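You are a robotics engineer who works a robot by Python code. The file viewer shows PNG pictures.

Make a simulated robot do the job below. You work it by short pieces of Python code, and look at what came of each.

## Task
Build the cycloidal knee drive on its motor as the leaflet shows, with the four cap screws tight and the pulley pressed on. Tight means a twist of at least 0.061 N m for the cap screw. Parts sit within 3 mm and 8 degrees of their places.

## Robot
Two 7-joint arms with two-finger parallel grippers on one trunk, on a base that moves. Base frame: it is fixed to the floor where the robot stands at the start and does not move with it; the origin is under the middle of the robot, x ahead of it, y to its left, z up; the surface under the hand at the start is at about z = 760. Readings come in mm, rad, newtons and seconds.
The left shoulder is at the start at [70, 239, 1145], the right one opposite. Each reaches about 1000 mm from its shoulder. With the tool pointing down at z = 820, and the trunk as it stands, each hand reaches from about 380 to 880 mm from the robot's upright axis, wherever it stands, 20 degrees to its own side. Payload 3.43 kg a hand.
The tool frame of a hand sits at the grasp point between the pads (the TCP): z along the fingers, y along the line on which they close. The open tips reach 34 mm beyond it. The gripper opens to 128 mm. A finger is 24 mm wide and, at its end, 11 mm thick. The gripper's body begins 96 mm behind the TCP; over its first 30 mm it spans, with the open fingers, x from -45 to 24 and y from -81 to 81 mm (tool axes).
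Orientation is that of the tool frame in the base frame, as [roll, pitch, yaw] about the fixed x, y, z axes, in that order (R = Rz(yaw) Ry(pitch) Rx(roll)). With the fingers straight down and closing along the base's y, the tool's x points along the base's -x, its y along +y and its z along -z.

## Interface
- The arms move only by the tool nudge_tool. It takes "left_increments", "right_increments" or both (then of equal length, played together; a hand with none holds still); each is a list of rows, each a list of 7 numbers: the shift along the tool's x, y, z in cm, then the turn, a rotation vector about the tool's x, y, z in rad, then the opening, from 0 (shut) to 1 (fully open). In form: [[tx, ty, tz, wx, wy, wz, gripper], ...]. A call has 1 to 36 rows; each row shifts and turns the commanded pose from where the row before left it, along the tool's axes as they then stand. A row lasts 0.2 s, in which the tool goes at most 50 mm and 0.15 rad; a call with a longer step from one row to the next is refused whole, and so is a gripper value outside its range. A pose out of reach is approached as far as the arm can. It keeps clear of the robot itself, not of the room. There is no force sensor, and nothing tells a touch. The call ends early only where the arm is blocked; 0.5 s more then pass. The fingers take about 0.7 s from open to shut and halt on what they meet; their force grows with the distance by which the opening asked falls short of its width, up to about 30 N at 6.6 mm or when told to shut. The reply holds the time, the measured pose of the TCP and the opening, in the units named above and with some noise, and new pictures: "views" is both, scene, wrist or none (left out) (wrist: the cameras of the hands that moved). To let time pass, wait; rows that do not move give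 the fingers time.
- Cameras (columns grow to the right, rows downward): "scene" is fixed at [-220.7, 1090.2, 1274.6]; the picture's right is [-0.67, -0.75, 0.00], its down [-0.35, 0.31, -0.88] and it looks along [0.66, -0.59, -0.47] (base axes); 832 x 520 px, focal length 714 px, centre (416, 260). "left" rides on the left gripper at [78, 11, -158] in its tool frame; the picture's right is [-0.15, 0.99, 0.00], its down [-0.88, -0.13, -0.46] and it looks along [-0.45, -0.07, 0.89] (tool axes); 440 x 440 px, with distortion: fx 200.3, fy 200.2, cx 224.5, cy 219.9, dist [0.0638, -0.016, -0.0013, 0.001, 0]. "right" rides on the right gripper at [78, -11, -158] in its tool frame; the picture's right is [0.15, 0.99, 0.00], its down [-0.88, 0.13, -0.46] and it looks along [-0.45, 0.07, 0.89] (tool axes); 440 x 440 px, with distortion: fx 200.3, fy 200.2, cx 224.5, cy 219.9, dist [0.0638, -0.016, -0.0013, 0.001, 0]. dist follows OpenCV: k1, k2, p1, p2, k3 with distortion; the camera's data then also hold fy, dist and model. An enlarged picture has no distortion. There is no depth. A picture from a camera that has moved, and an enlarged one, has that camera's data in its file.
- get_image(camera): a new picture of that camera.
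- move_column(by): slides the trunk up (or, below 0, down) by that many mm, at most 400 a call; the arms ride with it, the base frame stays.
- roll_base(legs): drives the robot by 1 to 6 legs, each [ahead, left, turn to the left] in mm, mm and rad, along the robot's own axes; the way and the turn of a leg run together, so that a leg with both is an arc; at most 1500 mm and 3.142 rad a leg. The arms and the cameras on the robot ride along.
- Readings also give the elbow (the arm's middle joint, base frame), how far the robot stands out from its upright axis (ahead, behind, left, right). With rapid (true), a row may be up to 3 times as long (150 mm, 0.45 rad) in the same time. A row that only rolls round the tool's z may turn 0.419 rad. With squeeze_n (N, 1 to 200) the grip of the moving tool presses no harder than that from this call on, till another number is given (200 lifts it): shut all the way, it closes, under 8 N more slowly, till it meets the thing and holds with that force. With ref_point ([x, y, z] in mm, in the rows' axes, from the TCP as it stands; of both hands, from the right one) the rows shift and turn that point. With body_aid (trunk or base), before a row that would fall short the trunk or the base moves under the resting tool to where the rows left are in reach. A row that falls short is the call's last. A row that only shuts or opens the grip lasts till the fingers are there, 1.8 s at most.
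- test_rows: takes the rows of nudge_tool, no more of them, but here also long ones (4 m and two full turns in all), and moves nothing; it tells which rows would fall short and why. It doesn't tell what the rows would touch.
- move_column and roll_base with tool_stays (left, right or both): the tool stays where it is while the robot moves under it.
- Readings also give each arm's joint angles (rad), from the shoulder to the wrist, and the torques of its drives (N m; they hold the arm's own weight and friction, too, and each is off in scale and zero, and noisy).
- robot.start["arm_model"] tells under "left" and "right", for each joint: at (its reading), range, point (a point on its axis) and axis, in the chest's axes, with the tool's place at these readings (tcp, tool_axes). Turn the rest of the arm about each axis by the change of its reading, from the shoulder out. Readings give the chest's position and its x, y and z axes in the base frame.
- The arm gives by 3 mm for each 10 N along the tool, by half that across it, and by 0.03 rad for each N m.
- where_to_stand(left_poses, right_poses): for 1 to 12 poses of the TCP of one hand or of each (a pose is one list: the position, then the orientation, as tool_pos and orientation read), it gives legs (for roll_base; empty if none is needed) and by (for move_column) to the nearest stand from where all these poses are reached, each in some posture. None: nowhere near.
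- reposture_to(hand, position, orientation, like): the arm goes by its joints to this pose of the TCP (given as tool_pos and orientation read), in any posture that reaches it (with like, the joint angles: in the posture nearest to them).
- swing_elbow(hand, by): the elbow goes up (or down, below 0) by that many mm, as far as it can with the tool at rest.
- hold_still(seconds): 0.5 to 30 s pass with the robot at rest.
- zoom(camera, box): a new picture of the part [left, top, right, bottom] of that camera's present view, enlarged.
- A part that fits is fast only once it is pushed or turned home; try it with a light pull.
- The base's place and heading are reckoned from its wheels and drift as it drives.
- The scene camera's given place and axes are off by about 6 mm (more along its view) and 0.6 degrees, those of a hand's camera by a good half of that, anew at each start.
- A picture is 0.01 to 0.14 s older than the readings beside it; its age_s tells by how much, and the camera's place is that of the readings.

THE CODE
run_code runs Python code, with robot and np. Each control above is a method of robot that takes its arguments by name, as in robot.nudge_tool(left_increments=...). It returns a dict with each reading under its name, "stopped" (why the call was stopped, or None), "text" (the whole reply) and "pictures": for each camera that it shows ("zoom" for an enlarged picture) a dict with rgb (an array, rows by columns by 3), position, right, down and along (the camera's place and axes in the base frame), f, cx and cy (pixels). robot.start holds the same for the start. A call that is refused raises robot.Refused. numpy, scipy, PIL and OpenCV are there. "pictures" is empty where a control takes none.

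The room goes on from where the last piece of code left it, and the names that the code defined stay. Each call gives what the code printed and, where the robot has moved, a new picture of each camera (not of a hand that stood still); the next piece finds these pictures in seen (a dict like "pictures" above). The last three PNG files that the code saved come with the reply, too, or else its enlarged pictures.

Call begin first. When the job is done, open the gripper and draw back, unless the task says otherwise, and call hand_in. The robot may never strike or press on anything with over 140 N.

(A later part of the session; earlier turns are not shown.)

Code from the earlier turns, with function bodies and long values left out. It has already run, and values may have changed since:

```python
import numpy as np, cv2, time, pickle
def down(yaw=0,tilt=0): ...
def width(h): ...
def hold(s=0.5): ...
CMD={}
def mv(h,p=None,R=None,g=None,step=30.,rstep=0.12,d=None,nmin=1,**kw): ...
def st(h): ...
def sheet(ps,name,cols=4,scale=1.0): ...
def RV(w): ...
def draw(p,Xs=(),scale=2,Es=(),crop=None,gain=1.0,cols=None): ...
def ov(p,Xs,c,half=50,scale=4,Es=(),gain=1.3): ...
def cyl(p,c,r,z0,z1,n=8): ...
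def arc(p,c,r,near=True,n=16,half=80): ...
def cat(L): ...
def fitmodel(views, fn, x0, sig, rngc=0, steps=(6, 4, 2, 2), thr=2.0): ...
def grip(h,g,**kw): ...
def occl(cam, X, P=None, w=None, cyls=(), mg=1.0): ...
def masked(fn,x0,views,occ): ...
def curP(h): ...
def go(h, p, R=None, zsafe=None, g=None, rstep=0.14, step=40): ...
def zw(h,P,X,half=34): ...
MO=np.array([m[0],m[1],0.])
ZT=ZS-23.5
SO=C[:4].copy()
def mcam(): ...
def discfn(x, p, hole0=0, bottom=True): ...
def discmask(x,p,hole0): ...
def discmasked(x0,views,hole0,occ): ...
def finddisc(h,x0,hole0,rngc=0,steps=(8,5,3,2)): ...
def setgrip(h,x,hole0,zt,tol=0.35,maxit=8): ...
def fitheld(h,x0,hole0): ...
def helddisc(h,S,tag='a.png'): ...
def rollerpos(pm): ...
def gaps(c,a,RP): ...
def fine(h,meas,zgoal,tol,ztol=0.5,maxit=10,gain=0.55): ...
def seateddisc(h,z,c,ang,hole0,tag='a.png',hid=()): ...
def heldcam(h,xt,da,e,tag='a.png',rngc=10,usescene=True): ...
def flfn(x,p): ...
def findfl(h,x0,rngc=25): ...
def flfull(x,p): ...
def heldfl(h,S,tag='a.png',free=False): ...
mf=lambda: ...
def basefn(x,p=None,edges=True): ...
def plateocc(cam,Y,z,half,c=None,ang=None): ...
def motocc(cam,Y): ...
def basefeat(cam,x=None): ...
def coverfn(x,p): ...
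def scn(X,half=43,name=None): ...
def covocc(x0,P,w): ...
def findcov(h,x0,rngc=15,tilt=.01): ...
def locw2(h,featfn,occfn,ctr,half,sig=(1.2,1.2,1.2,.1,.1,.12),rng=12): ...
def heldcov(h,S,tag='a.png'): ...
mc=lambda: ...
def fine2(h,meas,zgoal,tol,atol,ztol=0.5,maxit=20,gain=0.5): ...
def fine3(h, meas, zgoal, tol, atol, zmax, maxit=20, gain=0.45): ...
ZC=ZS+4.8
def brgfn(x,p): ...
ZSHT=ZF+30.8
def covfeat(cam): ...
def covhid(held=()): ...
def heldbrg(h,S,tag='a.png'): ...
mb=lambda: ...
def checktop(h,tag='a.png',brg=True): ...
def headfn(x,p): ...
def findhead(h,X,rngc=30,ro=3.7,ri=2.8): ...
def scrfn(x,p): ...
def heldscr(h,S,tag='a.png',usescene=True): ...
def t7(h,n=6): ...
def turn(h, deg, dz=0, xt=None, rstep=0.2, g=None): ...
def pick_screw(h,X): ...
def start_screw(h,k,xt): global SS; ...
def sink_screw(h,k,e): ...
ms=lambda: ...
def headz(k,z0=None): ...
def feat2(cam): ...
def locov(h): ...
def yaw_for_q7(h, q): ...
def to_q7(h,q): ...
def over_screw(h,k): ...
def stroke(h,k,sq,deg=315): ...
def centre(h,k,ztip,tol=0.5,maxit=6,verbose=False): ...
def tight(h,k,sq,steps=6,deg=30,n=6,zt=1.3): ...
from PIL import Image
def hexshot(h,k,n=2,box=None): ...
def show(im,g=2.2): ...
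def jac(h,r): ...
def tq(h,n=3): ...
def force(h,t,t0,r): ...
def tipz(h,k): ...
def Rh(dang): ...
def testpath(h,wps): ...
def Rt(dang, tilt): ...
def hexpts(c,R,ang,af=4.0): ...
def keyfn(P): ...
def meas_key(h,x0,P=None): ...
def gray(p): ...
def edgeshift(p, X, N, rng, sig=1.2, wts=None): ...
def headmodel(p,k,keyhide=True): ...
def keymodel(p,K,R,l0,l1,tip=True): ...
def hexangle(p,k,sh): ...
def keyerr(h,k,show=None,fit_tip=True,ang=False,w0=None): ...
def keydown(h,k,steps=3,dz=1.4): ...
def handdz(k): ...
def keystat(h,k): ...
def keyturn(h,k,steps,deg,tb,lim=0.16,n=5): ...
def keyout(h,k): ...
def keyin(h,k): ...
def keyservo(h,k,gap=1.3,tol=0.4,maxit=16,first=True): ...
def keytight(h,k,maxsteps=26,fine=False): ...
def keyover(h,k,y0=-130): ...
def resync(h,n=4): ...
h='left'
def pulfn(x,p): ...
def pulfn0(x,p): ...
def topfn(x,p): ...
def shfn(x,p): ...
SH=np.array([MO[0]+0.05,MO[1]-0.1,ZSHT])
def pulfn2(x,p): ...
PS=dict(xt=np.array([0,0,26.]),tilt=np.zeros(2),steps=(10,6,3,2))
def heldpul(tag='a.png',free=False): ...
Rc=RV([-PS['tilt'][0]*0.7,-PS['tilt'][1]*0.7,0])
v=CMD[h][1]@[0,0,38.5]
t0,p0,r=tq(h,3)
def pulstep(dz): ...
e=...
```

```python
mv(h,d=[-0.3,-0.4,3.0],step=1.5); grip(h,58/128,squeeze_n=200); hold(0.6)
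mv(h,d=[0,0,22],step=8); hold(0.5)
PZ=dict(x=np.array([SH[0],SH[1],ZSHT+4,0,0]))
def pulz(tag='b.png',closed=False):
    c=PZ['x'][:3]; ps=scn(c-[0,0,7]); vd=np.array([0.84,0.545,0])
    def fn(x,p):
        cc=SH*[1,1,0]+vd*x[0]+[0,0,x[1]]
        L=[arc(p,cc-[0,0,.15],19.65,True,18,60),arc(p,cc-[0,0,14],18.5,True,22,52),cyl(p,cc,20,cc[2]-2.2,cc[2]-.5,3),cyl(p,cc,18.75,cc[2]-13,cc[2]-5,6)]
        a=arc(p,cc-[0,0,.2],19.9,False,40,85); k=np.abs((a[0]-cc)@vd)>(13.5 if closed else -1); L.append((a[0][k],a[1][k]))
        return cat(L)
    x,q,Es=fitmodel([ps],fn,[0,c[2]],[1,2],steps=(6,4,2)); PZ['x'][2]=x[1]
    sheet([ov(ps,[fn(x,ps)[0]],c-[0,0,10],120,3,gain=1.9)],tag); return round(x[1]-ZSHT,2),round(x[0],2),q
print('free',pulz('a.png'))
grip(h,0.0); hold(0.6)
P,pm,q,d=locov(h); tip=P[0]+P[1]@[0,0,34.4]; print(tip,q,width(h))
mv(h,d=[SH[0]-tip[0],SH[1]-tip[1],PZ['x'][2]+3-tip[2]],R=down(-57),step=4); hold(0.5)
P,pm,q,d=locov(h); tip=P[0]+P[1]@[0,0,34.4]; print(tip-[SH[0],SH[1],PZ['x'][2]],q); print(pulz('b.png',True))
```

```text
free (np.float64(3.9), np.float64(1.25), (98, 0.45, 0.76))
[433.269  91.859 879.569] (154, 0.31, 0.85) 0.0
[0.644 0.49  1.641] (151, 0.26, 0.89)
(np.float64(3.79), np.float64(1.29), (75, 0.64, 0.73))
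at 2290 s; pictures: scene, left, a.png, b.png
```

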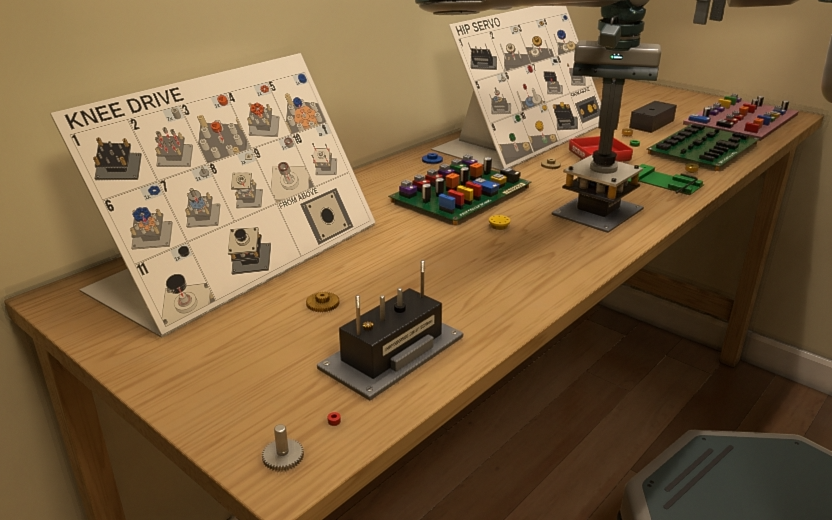

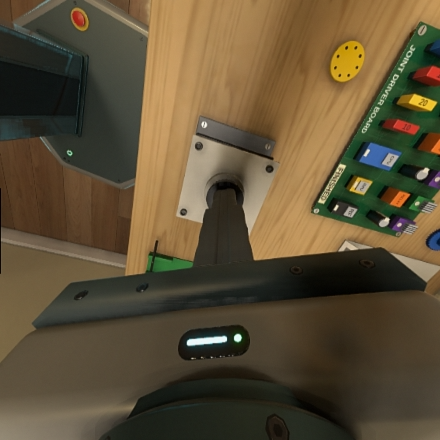

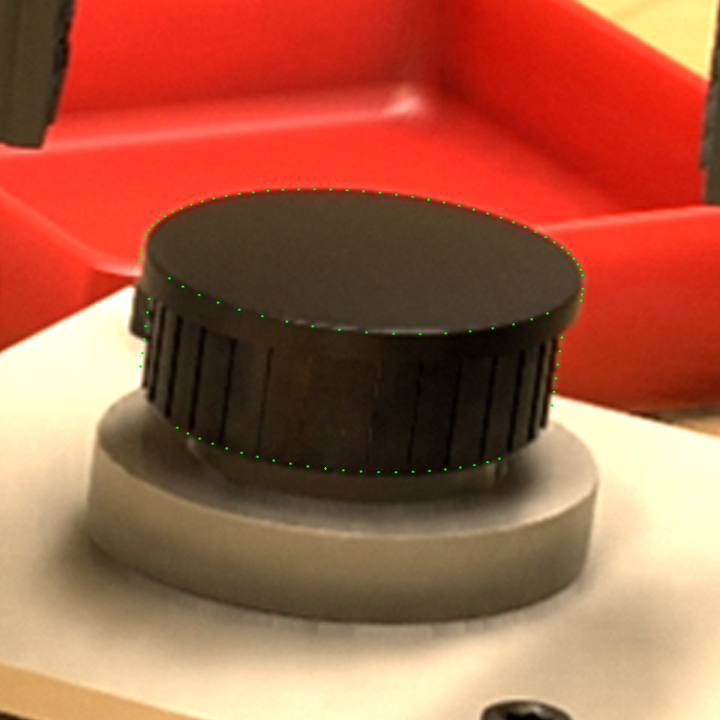

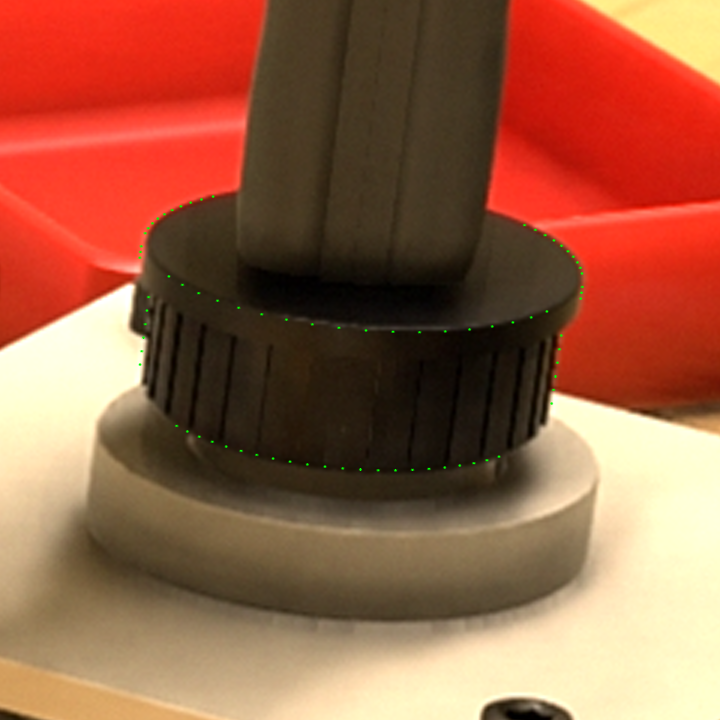

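```python
t0,p0,r=tq(h,3); PZ['t0']=t0; PZ['z0']=CMD[h][0][2]
for i in range(9):
    mv(h,d=[0,0,-2.2],step=1.2); t,p,r=tq(h,2); F=force(h,t,t0,r)
    print('cmd %.1f'%(CMD[h][0][2]-PZ['z0']),'F',F.round(1),pulz('b.png',True))
    if F[2]<-42: break
```

```text
cmd -2.2 F [-0.3 -0.1 -1.9] (np.float64(3.81), np.float64(1.25), (77, 0.66, 0.69))
cmd -4.4 F [-0.4 -2.1 -8.9] (np.float64(3.77), np.float64(1.23), (72, 0.62, 0.85))
cmd -6.6 F [ -1.8  -0.4 -11.3] (np.float64(3.74), np.float64(1.22), (73, 0.63, 0.86))
cmd -8.8 F [  0.4  -2.8 -18.4] (np.float64(3.78), np.float64(1.14), (73, 0.66, 0.85))
cmd -11.0 F [  2.5  -1.2 -23.1] (np.float64(3.81), np.float64(1.11), (73, 0.72, 0.71))
cmd -13.2 F [  2.7  -1.9 -27. ] (np.float64(3.8), np.float64(1.17), (73, 0.66, 0.79))
cmd -15.4 F [  1.7  -3.7 -31.7] (np.float64(3.8), np.float64(1.17), (70, 0.64, 0.84))
cmd -17.6 F [  3.4  -2.2 -36.5] (np.float64(3.8), np.float64(1.16), (74, 0.59, 0.81))
cmd -19.8 F [  2.5  -4.4 -40.8] (np.float64(3.82), np.float64(1.13), (71, 0.63, 0.79))
at 2305 s; pictures: scene, b.png
```

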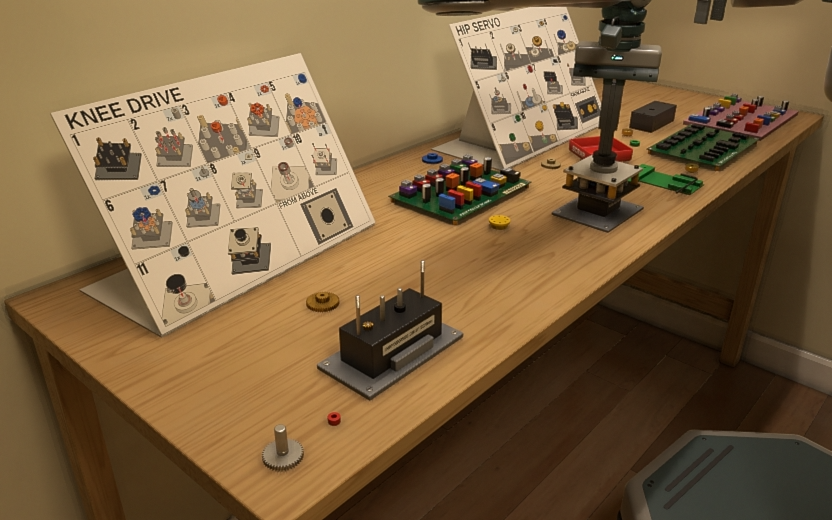

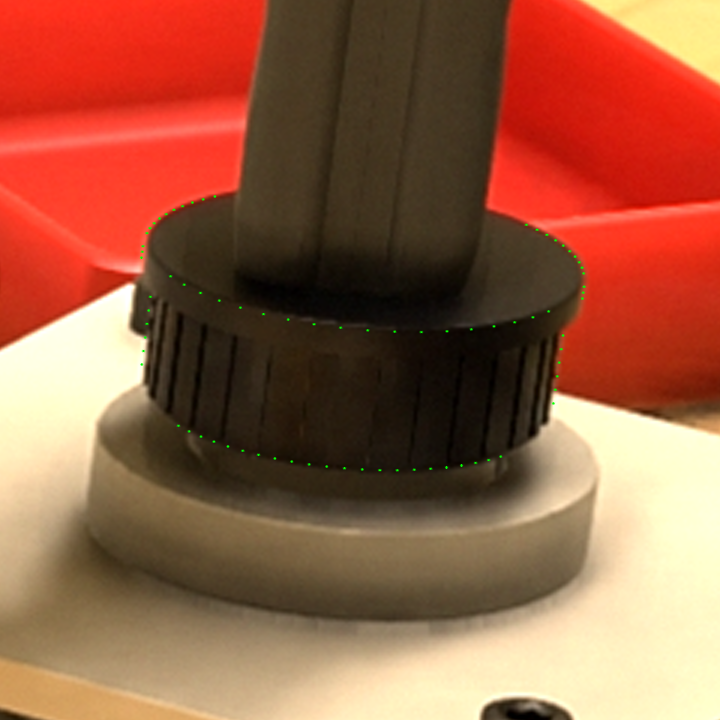

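```python
mv(h,d=[0,0,19.8],step=3); mv(h,d=[0,0,8],step=4); grip(h,56/128); hold(0.6)
print(pulz('b.png'))
def regrip(sq=25):
    c=PZ['x'][:3]
    for zt in (2,-8):
        P,pm,q,d=locov(h); tip=P[0]+P[1]@[0,0,34.4]; mv(h,d=[SH[0]+0.7-tip[0],SH[1]+0.6-tip[1],c[2]+zt-tip[2]],step=4); hold(0.5)
    t0,p0,r=tq(h,3); PS['t0']=t0
    grip(h,0.0,squeeze_n=sq); hold(0.6)
    P,pm,q,d=locov(h); PS['xt']=(c-P[0])@P[1]; PS['tilt']=np.zeros(2); PS['steps']=(8,5,3,2)
    e,_=heldpul(); print('gripped',e,PS['xt'],width(h))
regrip()
for i in range(4):
    e,F=pulstep(-1.0)
    if F[2]>7 or e[2]>-8.5: break
```

```text
(np.float64(3.97), np.float64(1.04), (97, 0.41, 0.77))
gripped [ 0.896  0.24  -9.953] [-0.184  0.063 28.148] 38.3
e [  1.074   0.001 -10.05 ] F [1.7 2.  0.3] xt [-0.4    0.062 28.704] tilt [-0.9 -1.3] w 38.3
e [ 0.706  0.282 -9.318] F [0.9 2.8 1.8] xt [-0.234  0.082 28.35 ] tilt [-1.2 -1.6] w 38.3
e [ 0.883  0.202 -9.085] F [1.4 1.5 2.2] xt [-0.34   0.05  28.604] tilt [-1.3 -1.7] w 38.3
e [ 0.814  0.235 -8.978] F [1.3 1.8 2.3] xt [-0.337  0.055 28.557] tilt [-1.  -1.6] w 38.3
at 2323 s; pictures: scene, left, b.png, a.png
```

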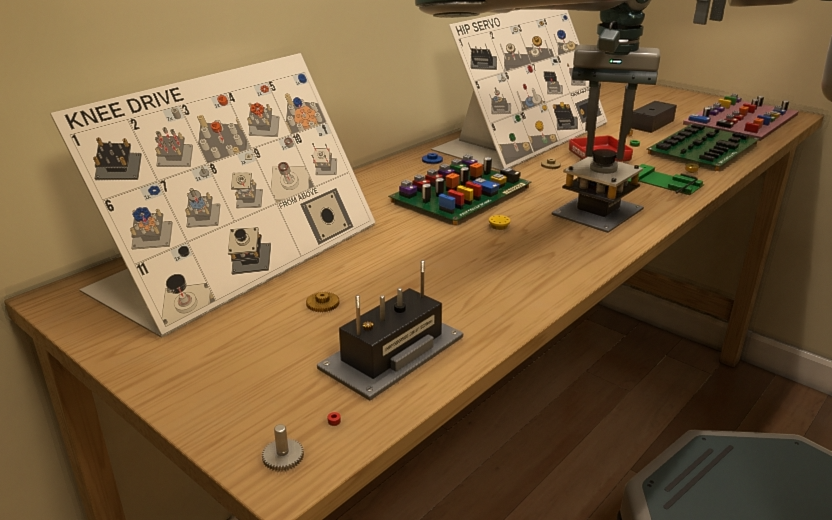

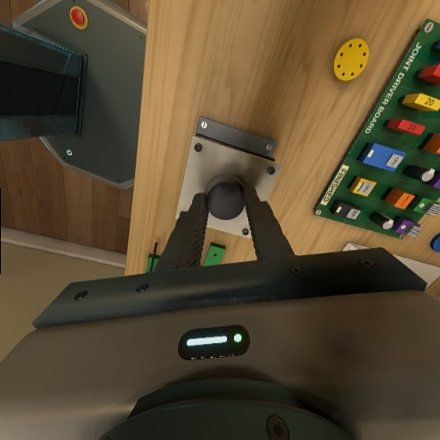

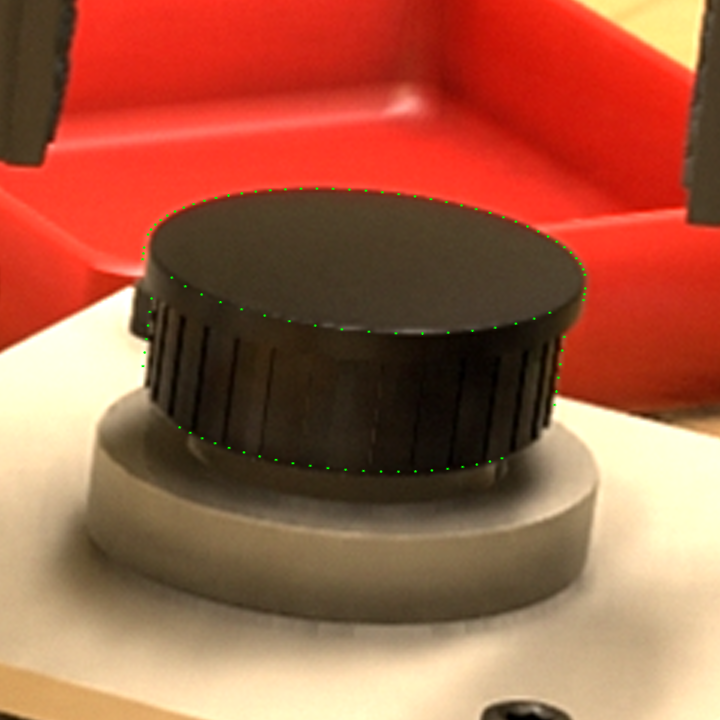

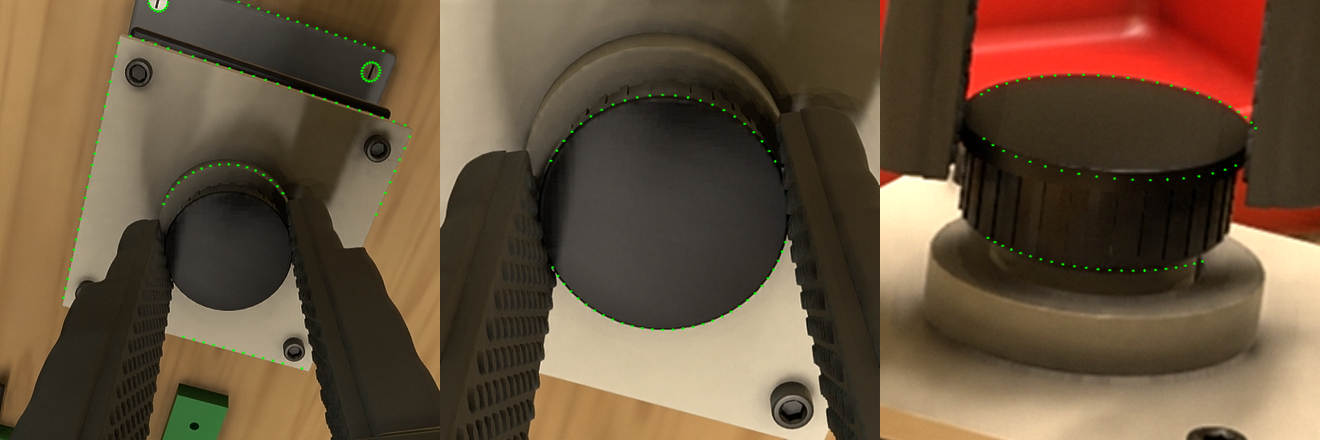

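```python
for i in range(4):
    e,F=pulstep(-1.0); print('   ',pulz('b.png'))
    if F[2]>8 or e[2]>-7.5: break
ps=scn([MO[0],MO[1],830],43); Image.fromarray(cv2.resize(ps['rgb'][60:420,170:650],None,fx=2.2,fy=2.2,interpolation=cv2.INTER_CUBIC)).point(lambda v:min(255,int(255*(v/255)**0.6*1.25))).save('c.png')
```

```text
e [ 0.865  0.344 -8.647] F [2.4 0.8 5.2] xt [-0.265  0.067 28.349] tilt [-0.5 -1.2] w 38.3
    (np.float64(4.15), np.float64(0.5), (30, 0.33, 0.83))
e [ 0.978  0.23  -8.531] F [ 2.5 -1.1  7.9] xt [-0.336  0.025 28.466] tilt [-0.1 -1.4] w 38.3
    (np.float64(5.74), np.float64(1.43), (85, 0.35, 0.79))
e [ 1.268  0.515 -4.011] F [ 1.3  1.3 -0.4] xt [-0.172  0.111 28.09 ] tilt [-0.5 -0.5] w 38.3
    (np.float64(5.71), np.float64(-0.33), (29, 0.69, 0.76))
at 2329 s; pictures: scene, left, a.png, b.png, c.png
```

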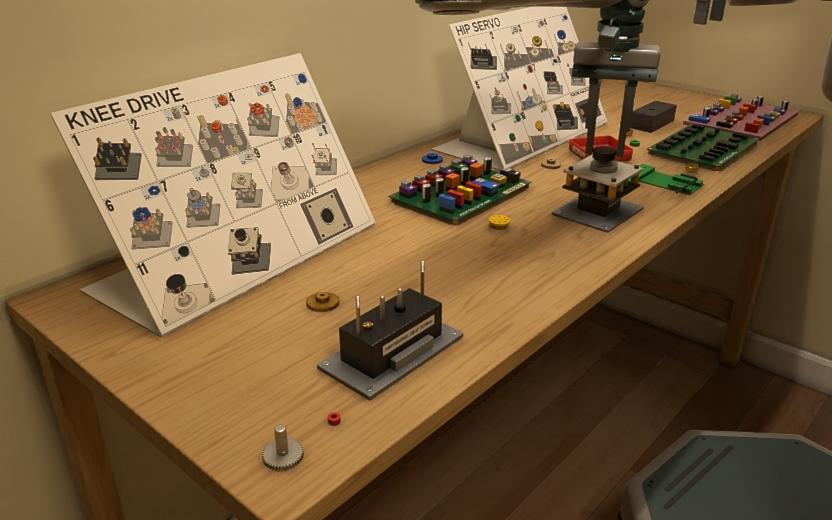

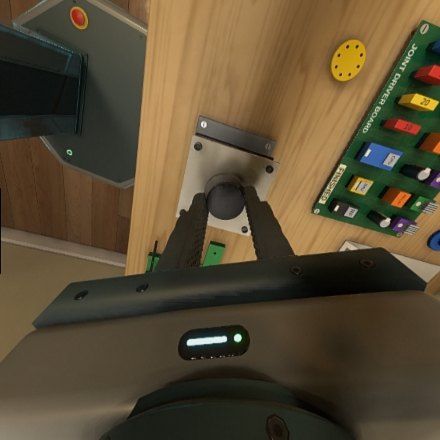

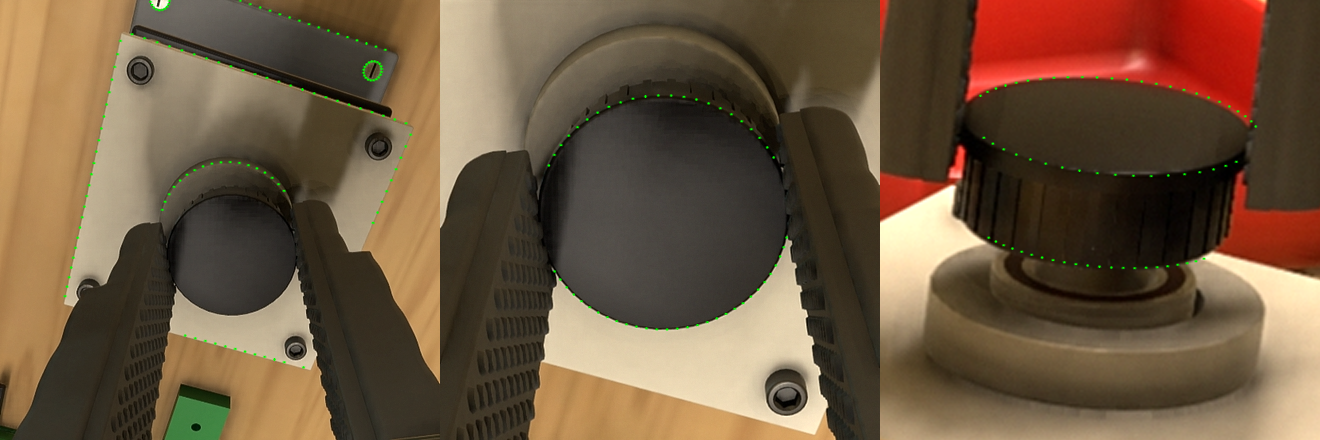

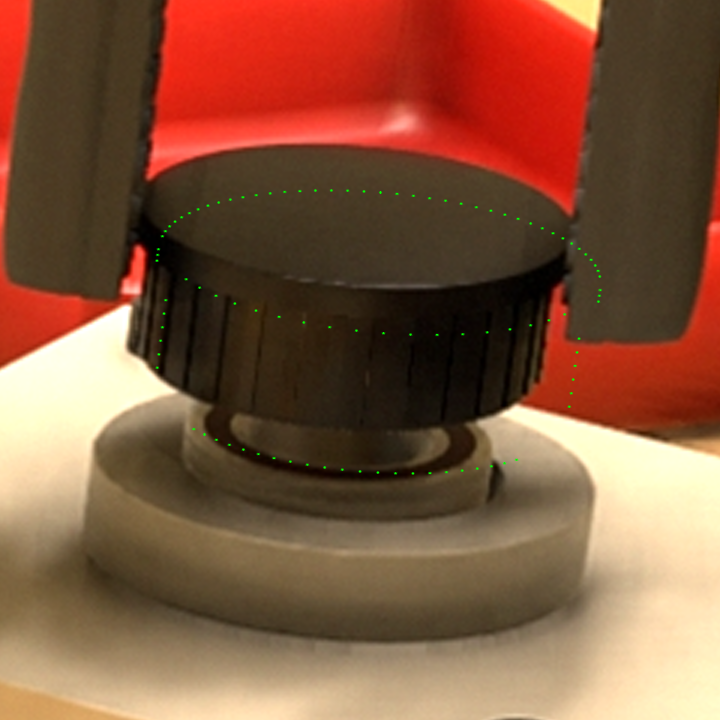

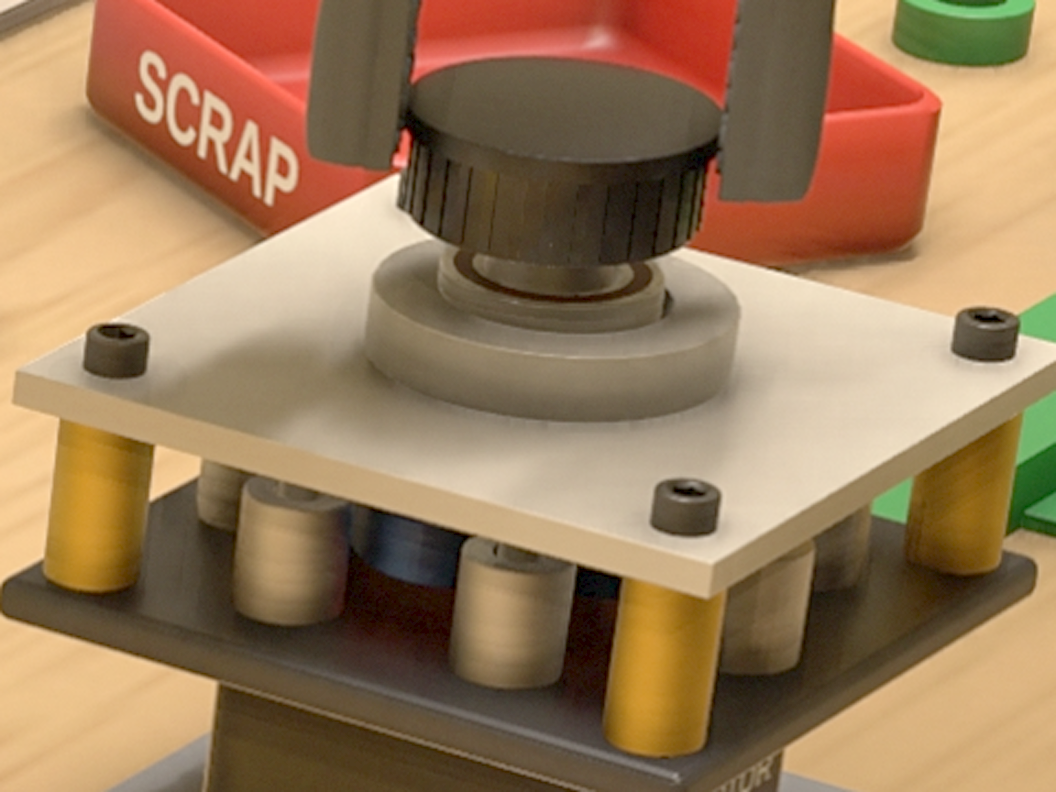

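```python
mv(h,d=[-0.8,-0.4,0]); 
for i in range(9):
    e,F=pulstep(1.5)
    if F[2]<-10: break
```

```text
e [ 0.343  0.937 -5.478] F [-0.   0.4  0.1] xt [-0.157  0.125 28.038] tilt [-0.4 -0.6] w 38.3
e [ 0.329 -0.029 -7.443] F [0.2 0.4 0.9] xt [-0.126  0.148 27.94 ] tilt [-0.3 -0.5] w 38.3
e [ 0.685 -0.215 -8.49 ] F [-0.2 -0.7  0. ] xt [-0.22   0.118 28.223] tilt [-0.5 -1.1] w 38.3
e [  0.271  -0.929 -10.105] F [-0.4  0.3  0.2] xt [-0.2    0.11  28.197] tilt [-0.4 -1.1] w 38.3
e [  0.383  -0.581 -10.03 ] F [ 0.8 -0.7 -5. ] xt [-0.167  0.117 28.079] tilt [-0.2 -0.8] w 38.3
e [  0.452  -0.575 -10.062] F [ 1.2 -0.7 -8.7] xt [-0.177  0.087 28.124] tilt [-0.1 -1.1] w 38.3
e [  0.456  -0.618 -10.053] F [  0.2  -2.4 -13.3] xt [-0.179  0.103 28.115] tilt [-0. -1.] w 38.3
at 2345 s; pictures: scene, left, a.png
```

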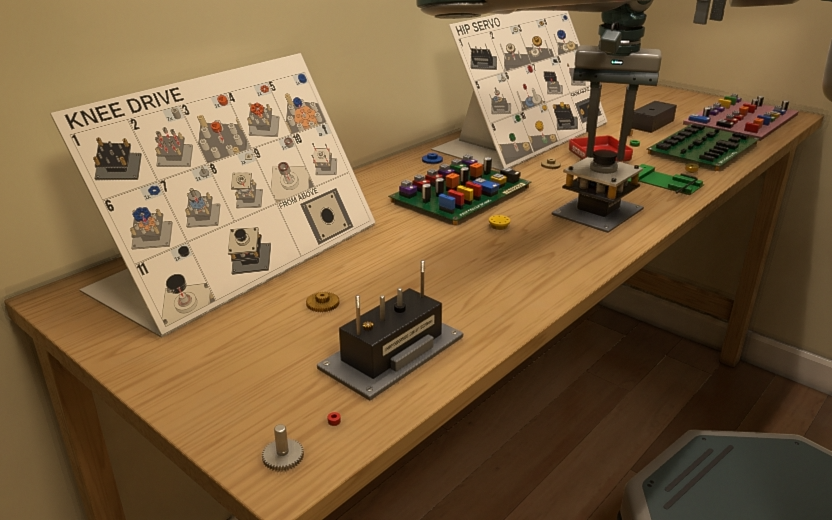

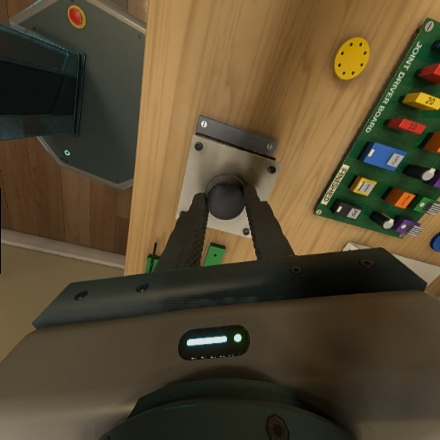

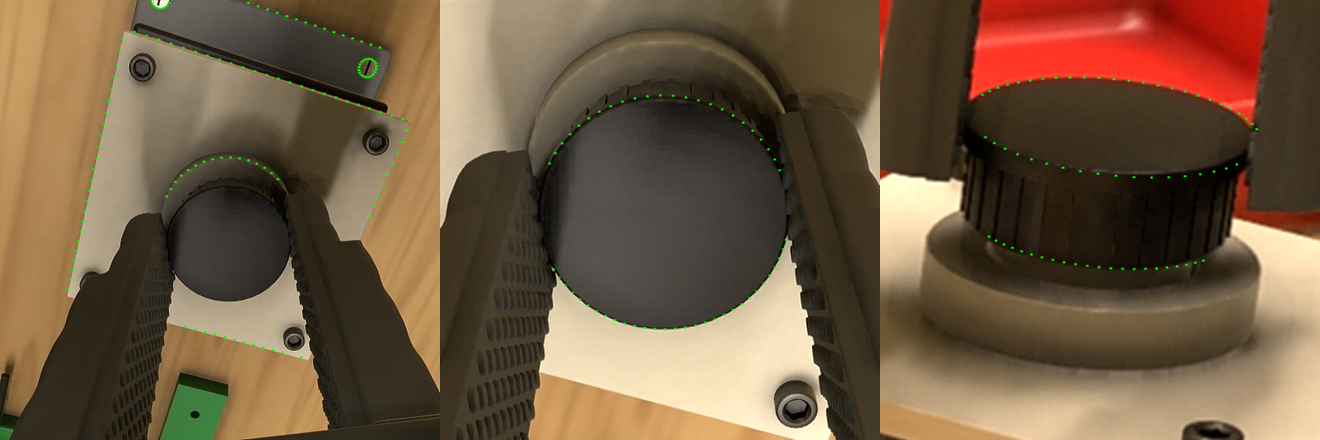

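```python
def presshome(Fmax=38):
    PZ['x'][2]=ZSHT+3.9
    print('free',pulz('a.png'))
    grip(h,0.0); hold(0.6)
    P,pm,q,d=locov(h); tip=P[0]+P[1]@[0,0,34.4]; print(tip,q,width(h)); assert width(h)<1 and tip[2]>ZSHT+6
    mv(h,d=[SH[0]-tip[0],SH[1]-tip[1],ZSHT+3.9+3-tip[2]],step=4); hold(0.5)
    P,pm,q,d=locov(h); tip=P[0]+P[1]@[0,0,34.4]; print(tip-[SH[0],SH[1],ZSHT+3.9],q)
    t0,p0,r=tq(h,3); z0=CMD[h][0][2]
    for i in range(9):
        mv(h,d=[0,0,-2.6],step=1.3); t,p,r=tq(h,2); F=force(h,t,t0,r)
        print('cmd %.1f'%(CMD[h][0][2]-z0),'F',F.round(1),pulz('b.png',True))
        if F[2]<-Fmax: break
    mv(h,d=[0,0,z0-CMD[h][0][2]],step=3); mv(h,d=[0,0,8],step=4); grip(h,56/128); hold(0.6); print('after',pulz('b.png'))
mv(h,d=[0,0,4.0],step=1.5); grip(h,58/128,squeeze_n=200); hold(0.6)
mv(h,d=[0,0,20],step=8); hold(0.5)
presshome(39)
```

```text
free (np.float64(4.23), np.float64(0.88), (96, 0.4, 0.77))
[433.397  92.963 879.937] (156, 0.31, 0.89) 0.0
[-0.907 -0.789  3.203] (156, 0.26, 0.88)
cmd -2.6 F [-0.1 -0.2  0. ] (np.float64(4.13), np.float64(0.92), (73, 0.57, 0.79))
cmd -5.2 F [ 0.8 -0.2 -3.9] (np.float64(4.16), np.float64(0.55), (75, 0.61, 0.75))
cmd -7.8 F [  1.4  -1.1 -10.9] (np.float64(4.15), np.float64(0.59), (75, 0.67, 0.73))
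cmd -10.4 F [  0.3  -3.1 -15.5] (np.float64(4.17), np.float64(0.55), (75, 0.68, 0.75))
cmd -13.0 F [  2.3  -1.5 -22.5] (np.float64(4.15), np.float64(0.52), (74, 0.7, 0.76))
cmd -15.6 F [  3.2  -2.7 -31.7] (np.float64(4.14), np.float64(0.52), (75, 0.66, 0.73))
cmd -18.2 F [  0.7  -3.1 -33.7] (np.float64(4.16), np.float64(0.6), (75, 0.64, 0.75))
cmd -20.8 F [  3.7  -2.7 -38.3] (np.float64(4.15), np.float64(0.51), (75, 0.63, 0.76))
cmd -23.4 F [  4.4  -3.8 -45.2] (np.float64(4.15), np.float64(0.57), (76, 0.61, 0.72))
after (np.float64(4.4), np.float64(0.59), (97, 0.44, 0.72))
at 2373 s; pictures: scene, left, a.png, b.png
```

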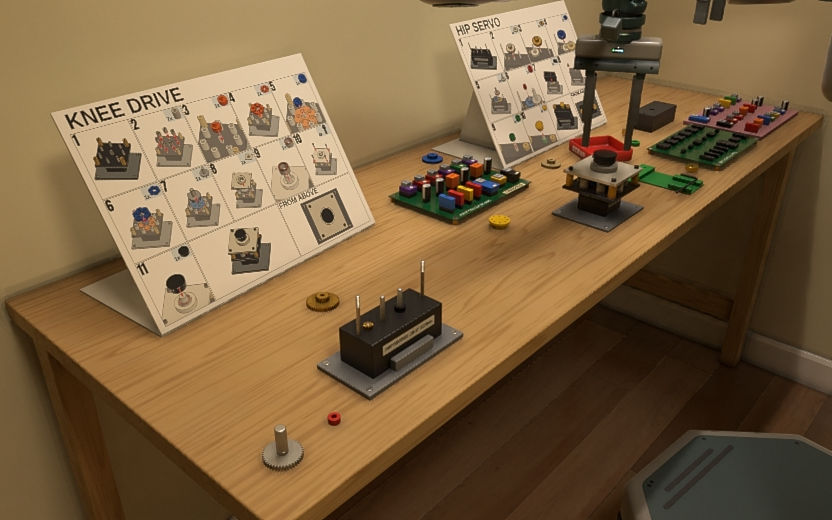

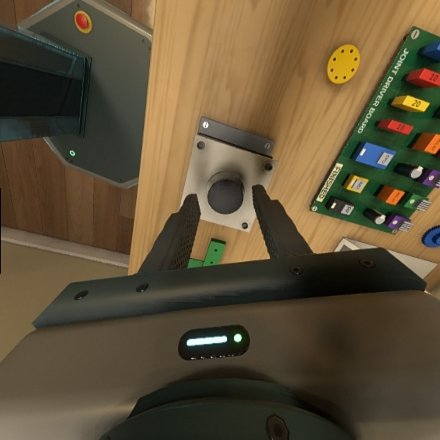

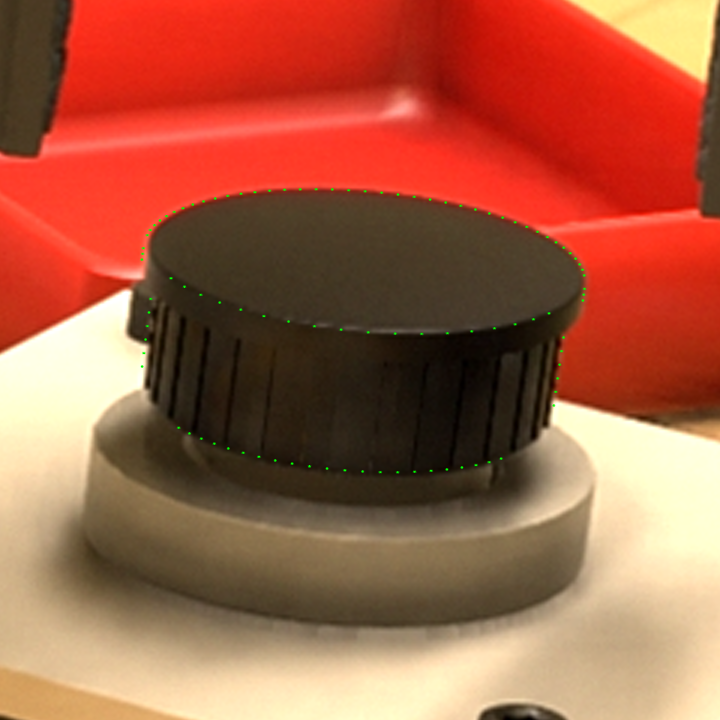

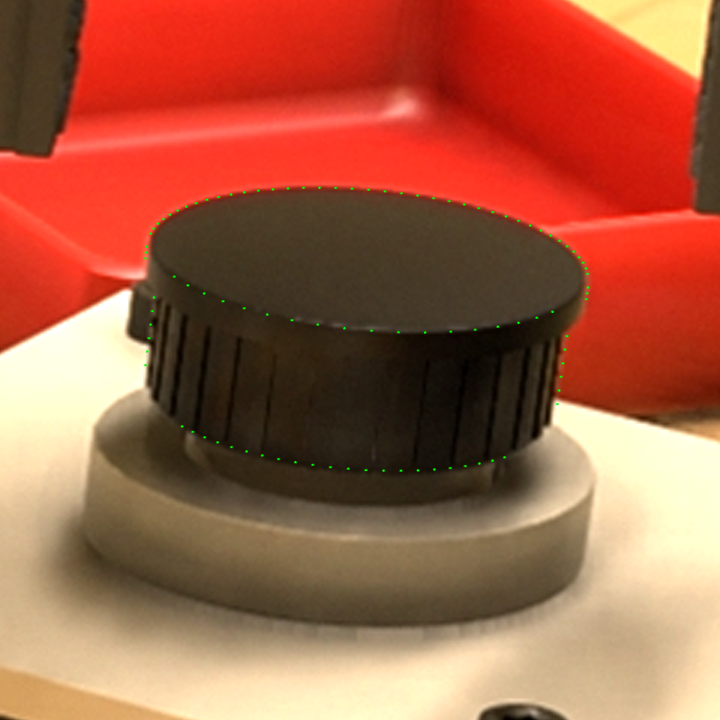

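```python
PZ['x'][2]=ZSHT+4.0
regrip()
up=0
for i in range(6):
    e,F=pulstep(-0.9); up+=0.9
    if F[2]>3.3 or e[2]>-7.3: break
print('aim raised',up)
for i in range(8):
    e,F=pulstep(1.5)
    if F[2]<-9: break
```

```text
gripped [  2.076  -2.405 -12.375] [-2.125 -0.029 30.277] 38.3
e [  2.286  -1.966 -12.115] F [2.3 1.9 0. ] xt [-1.729 -0.093 29.103] tilt [-5.7 -4.2] w 38.3
e [  2.398  -1.94  -11.521] F [ 1.2 -0.1  1. ] xt [-1.196 -0.146 29.65 ] tilt [-6.8 -6.2] w 38.3
e [  2.147  -2.279 -11.497] F [ 1.4 -0.6  3.1] xt [-1.255 -0.215 29.851] tilt [-7.8 -5.3] w 38.3
e [ 2.796 -1.645 -7.167] F [ 1.7 -0.6  6.6] xt [-0.766  0.221 29.341] tilt [-9.5 -6. ] w 38.3
aim raised 3.6
e [  2.235  -1.938 -11.39 ] F [3.3 1.3 2.1] xt [-1.084  0.304 29.385] tilt [-8.2 -3.8] w 38.3
e [  1.935  -1.961 -11.451] F [0.1 1.3 0.7] xt [-1.471  0.039 30.226] tilt [-7.7 -4.7] w 38.3
e [  1.995  -2.377 -13.05 ] F [ 0.7  0.1 -1.6] xt [-1.515  0.221 30.314] tilt [-9.1 -3.7] w 38.3
e [  1.937  -2.278 -13.013] F [ 1.5  0.1 -6.5] xt [-1.331  0.193 30.155] tilt [-9.  -3.8] w 38.3
e [  1.798  -2.243 -13.033] F [  1.9  -0.4 -11.2] xt [-1.184  0.031 29.857] tilt [-8.7 -4.2] w 38.3
at 2396 s; pictures: scene, left, a.png
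```

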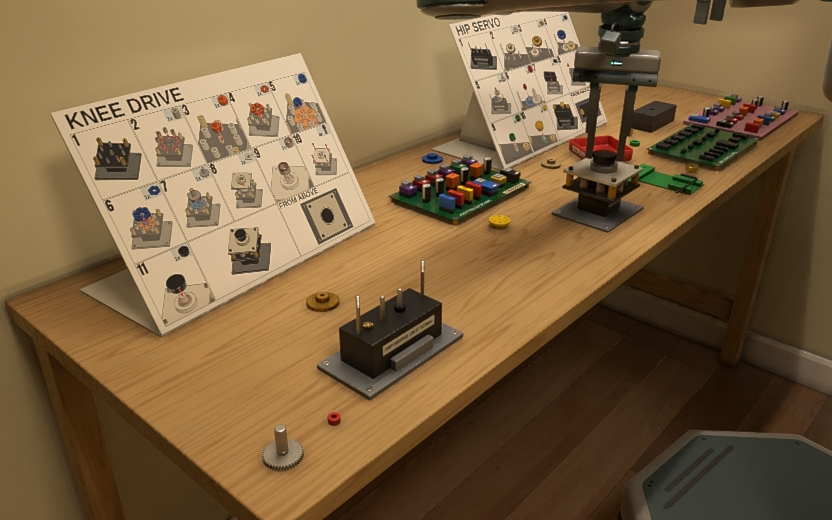

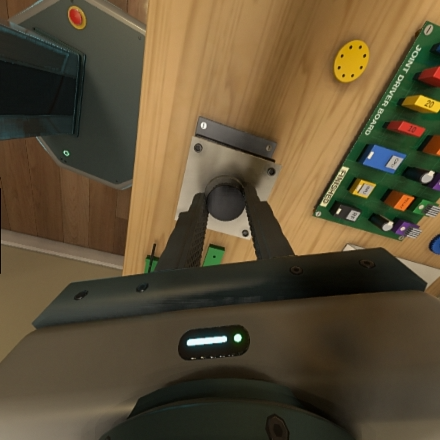

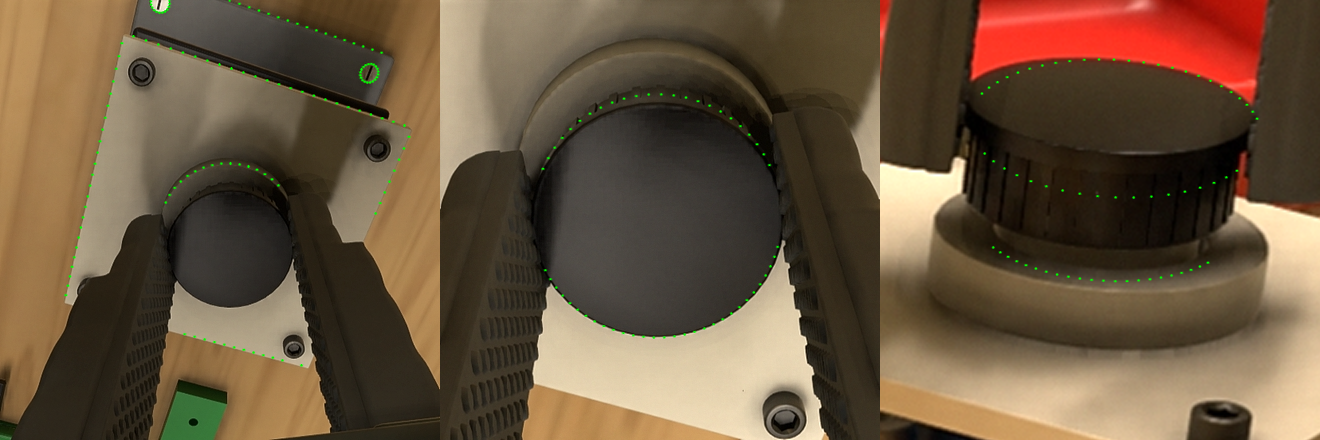

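```python
mv(h,d=[0,0,3.5],step=1.5); grip(h,58/128,squeeze_n=200); hold(0.6)
mv(h,d=[0,0,20],step=8); hold(0.5)
presshome(36)
mv(h,d=[0,0,60],step=12,g=0.7); hold(0.5)
# final measure of the pulley, cover and heads with the hand clear
c=np.array([SH[0],SH[1],ZSHT+4]); hid=covhid([(c,20.5,c[2]-14.5,c[2]+0.5)])
def occ(cam,Y): return hid(cam,Y)|((Y[:,2]<ZT)&(plateocc(cam,Y,ZC,51)|plateocc(cam,Y,ZC-4,51)|motocc(cam,Y)))
P,pm,q,d=locw2(h,feat2,occ,[MO[0],MO[1],ZC-10],80); views=[zw(h,P,c),scn(c-[0,0,14])]
x,q2,Es=fitmodel(views,pulfn2,np.r_[c,0,0],[3,3,3,.03,.03],steps=(4,3,2)); print('pulley top',x[:3]-SH,'tilt',np.degrees(x[3:]),q,q2)
sheet([draw(pm,[pm['X']],1,gain=1.2),draw(views[0],[pulfn2(x,views[0])[0]],1,gain=1.5),ov(views[1],[pulfn2(x,views[1])[0]],x[:3]-[0,0,14],110,2,gain=1.7)],'a.png')
ps=scn([MO[0],MO[1],825],43); Image.fromarray(cv2.resize(ps['rgb'][20:440,170:650],None,fx=2.2,fy=2.2,interpolation=cv2.INTER_CUBIC)).point(lambda v:min(255,int(255*(v/255)**0.6*1.25))).save('c.png')
```

```text
free (np.float64(4.09), np.float64(1.65), (97, 0.36, 0.76))
[433.619  94.048 880.14 ] (158, 0.23, 0.85) 0.0
[-0.187 -0.155  2.393] (157, 0.25, 0.87)
cmd -2.6 F [-0.1 -0.2 -0. ] (np.float64(3.97), np.float64(1.66), (74, 0.52, 0.85))
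cmd -5.2 F [-0.1 -2.5 -8.7] (np.float64(3.95), np.float64(1.62), (74, 0.53, 0.88))
cmd -7.8 F [  0.3  -3.1 -13.4] (np.float64(3.95), np.float64(1.61), (75, 0.49, 0.85))
cmd -10.4 F [  2.2  -1.2 -19.9] (np.float64(3.95), np.float64(1.63), (76, 0.54, 0.83))
cmd -13.0 F [  2.6  -2.  -24.5] (np.float64(3.96), np.float64(1.65), (73, 0.53, 0.88))
cmd -15.6 F [  0.3  -2.2 -29. ] (np.float64(3.97), np.float64(1.62), (75, 0.48, 0.83))
cmd -18.2 F [  0.6  -3.  -33.8] (np.float64(4.0), np.float64(1.61), (74, 0.53, 0.81))
cmd -20.8 F [  1.2  -3.5 -40.5] (np.float64(4.01), np.float64(1.59), (74, 0.57, 0.76))
after (np.float64(4.18), np.float64(1.51), (97, 0.39, 0.75))
pulley top [0.618 0.295 4.036] tilt [-0.068 -1.135] (167, 0.35, 0.91) (125, 0.24, 0.9)
at 2423 s; pictures: scene, left, b.png, a.png, c.png
```

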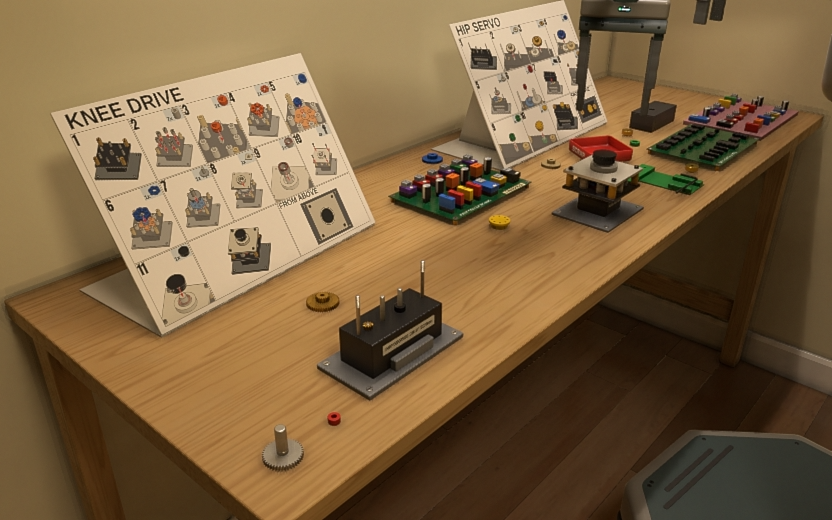

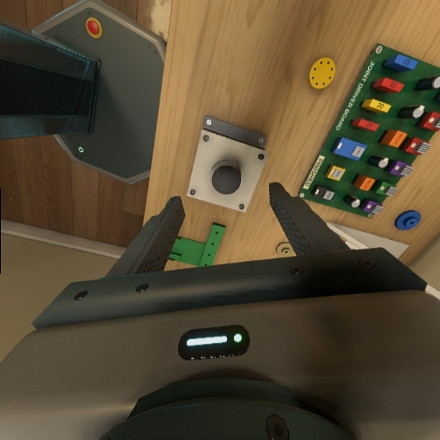

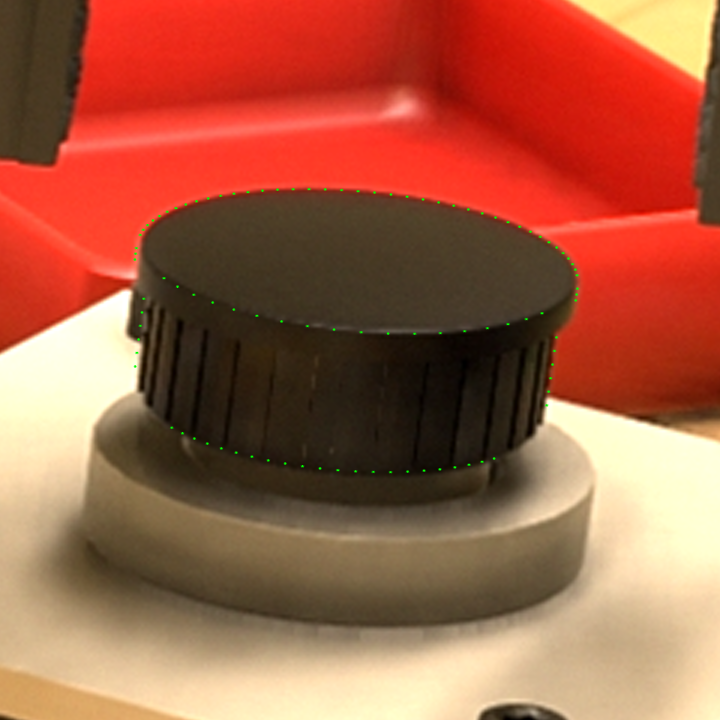

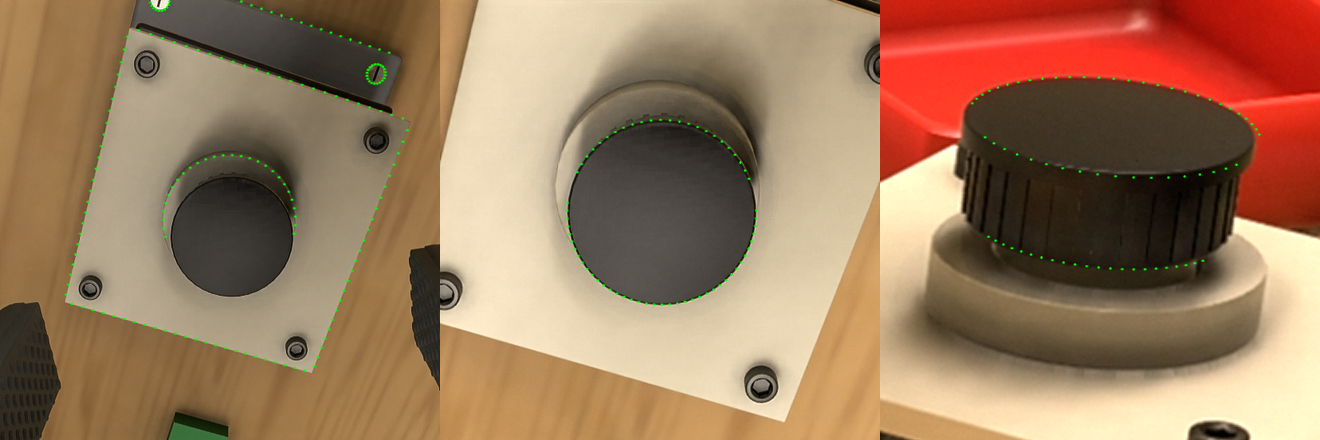

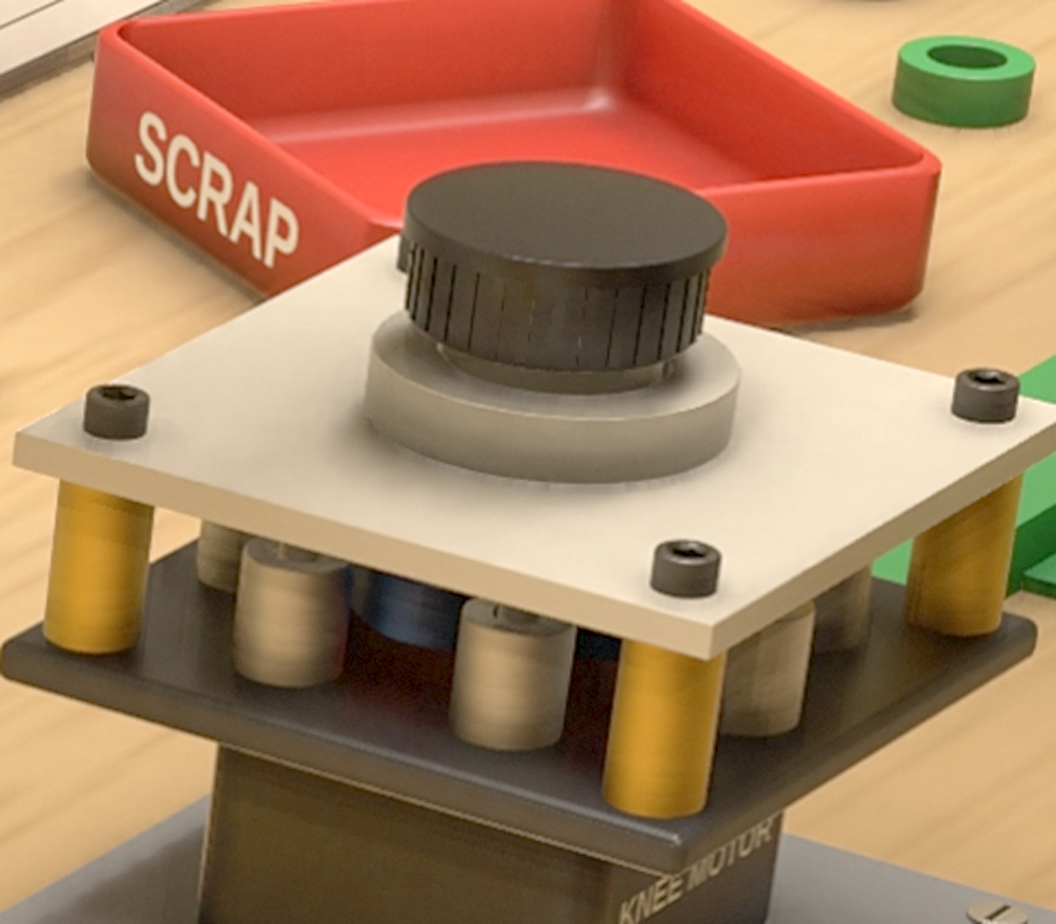

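```python
mv(h,d=[0,0,10],g=1.0); hold(0.6); P=locw2(h,feat2,occ,[MO[0],MO[1],ZC-10],80)[0]; ims=[]
for k,a0 in zip(range(4),(-18.4,-7.0,-20.1,3.9)):
    c=np.array([SO[k][0],SO[k][1],ZC+5]); pw=zw(h,P,c,15); X,N=headmodel(pw,k); sh,q1,_=edgeshift(pw,X,N,25); a,qa,im=hexangle(pw,k,sh); ims.append(im)
    print(k,'angle %.1f was %.1f'%(a,a0),round(q1,2),round(qa,2),'head',headz(k,5.0)[0] if k!=2 else '-')
Image.fromarray(np.hstack(ims)).save('a.png')
go(h,[480,430,1100],down(0),zsafe=1060,g=1.0); grip('right',1.0); hold(1.5); st('left'); st('right')
a=robot.start['pictures']['scene']['rgb']; b=robot.get_image(camera='scene')['pictures']['scene']['rgb']
Image.fromarray(np.vstack([a,b])).resize((1248,1560),Image.BICUBIC).save('b.png')
z=robot.zoom(camera='scene',box=[530,70,830,240]); Image.fromarray(z['pictures']['zoom']['rgb']).point(lambda v:min(255,int(v*1.4))).save('c.png')
```

```text
0 angle -19.6 was -18.4 0.76 0.51 head 4.92
1 angle -8.0 was -7.0 0.73 0.8 head 4.95
2 angle -19.6 was -20.1 0.75 0.47 head -
3 angle 5.9 was 3.9 0.43 0.33 head 4.9
left p [ 478.9  429.5 1098.8] yaw -0.1 z [-0.007 -0.003 -1.   ] err [-1.1 -0.5 -1.2] [-0.148  0.401 -0.148] w 127.6 q [ 1.777  1.274 -1.496  2.044  1.754 -1.785  0.785]
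right p [ 518.8 -332.2 1055.1] yaw -0.1 z [-0.001 -0.002 -1.   ] err [-1.2 -2.2 -4.9] [-0.091  0.057 -0.091] w 128.0 q [ 1.452  1.04  -1.22   2.061 -1.508  1.817 -2.121]
at 2431 s; pictures: scene, right, left, a.png, b.png, c.png
```

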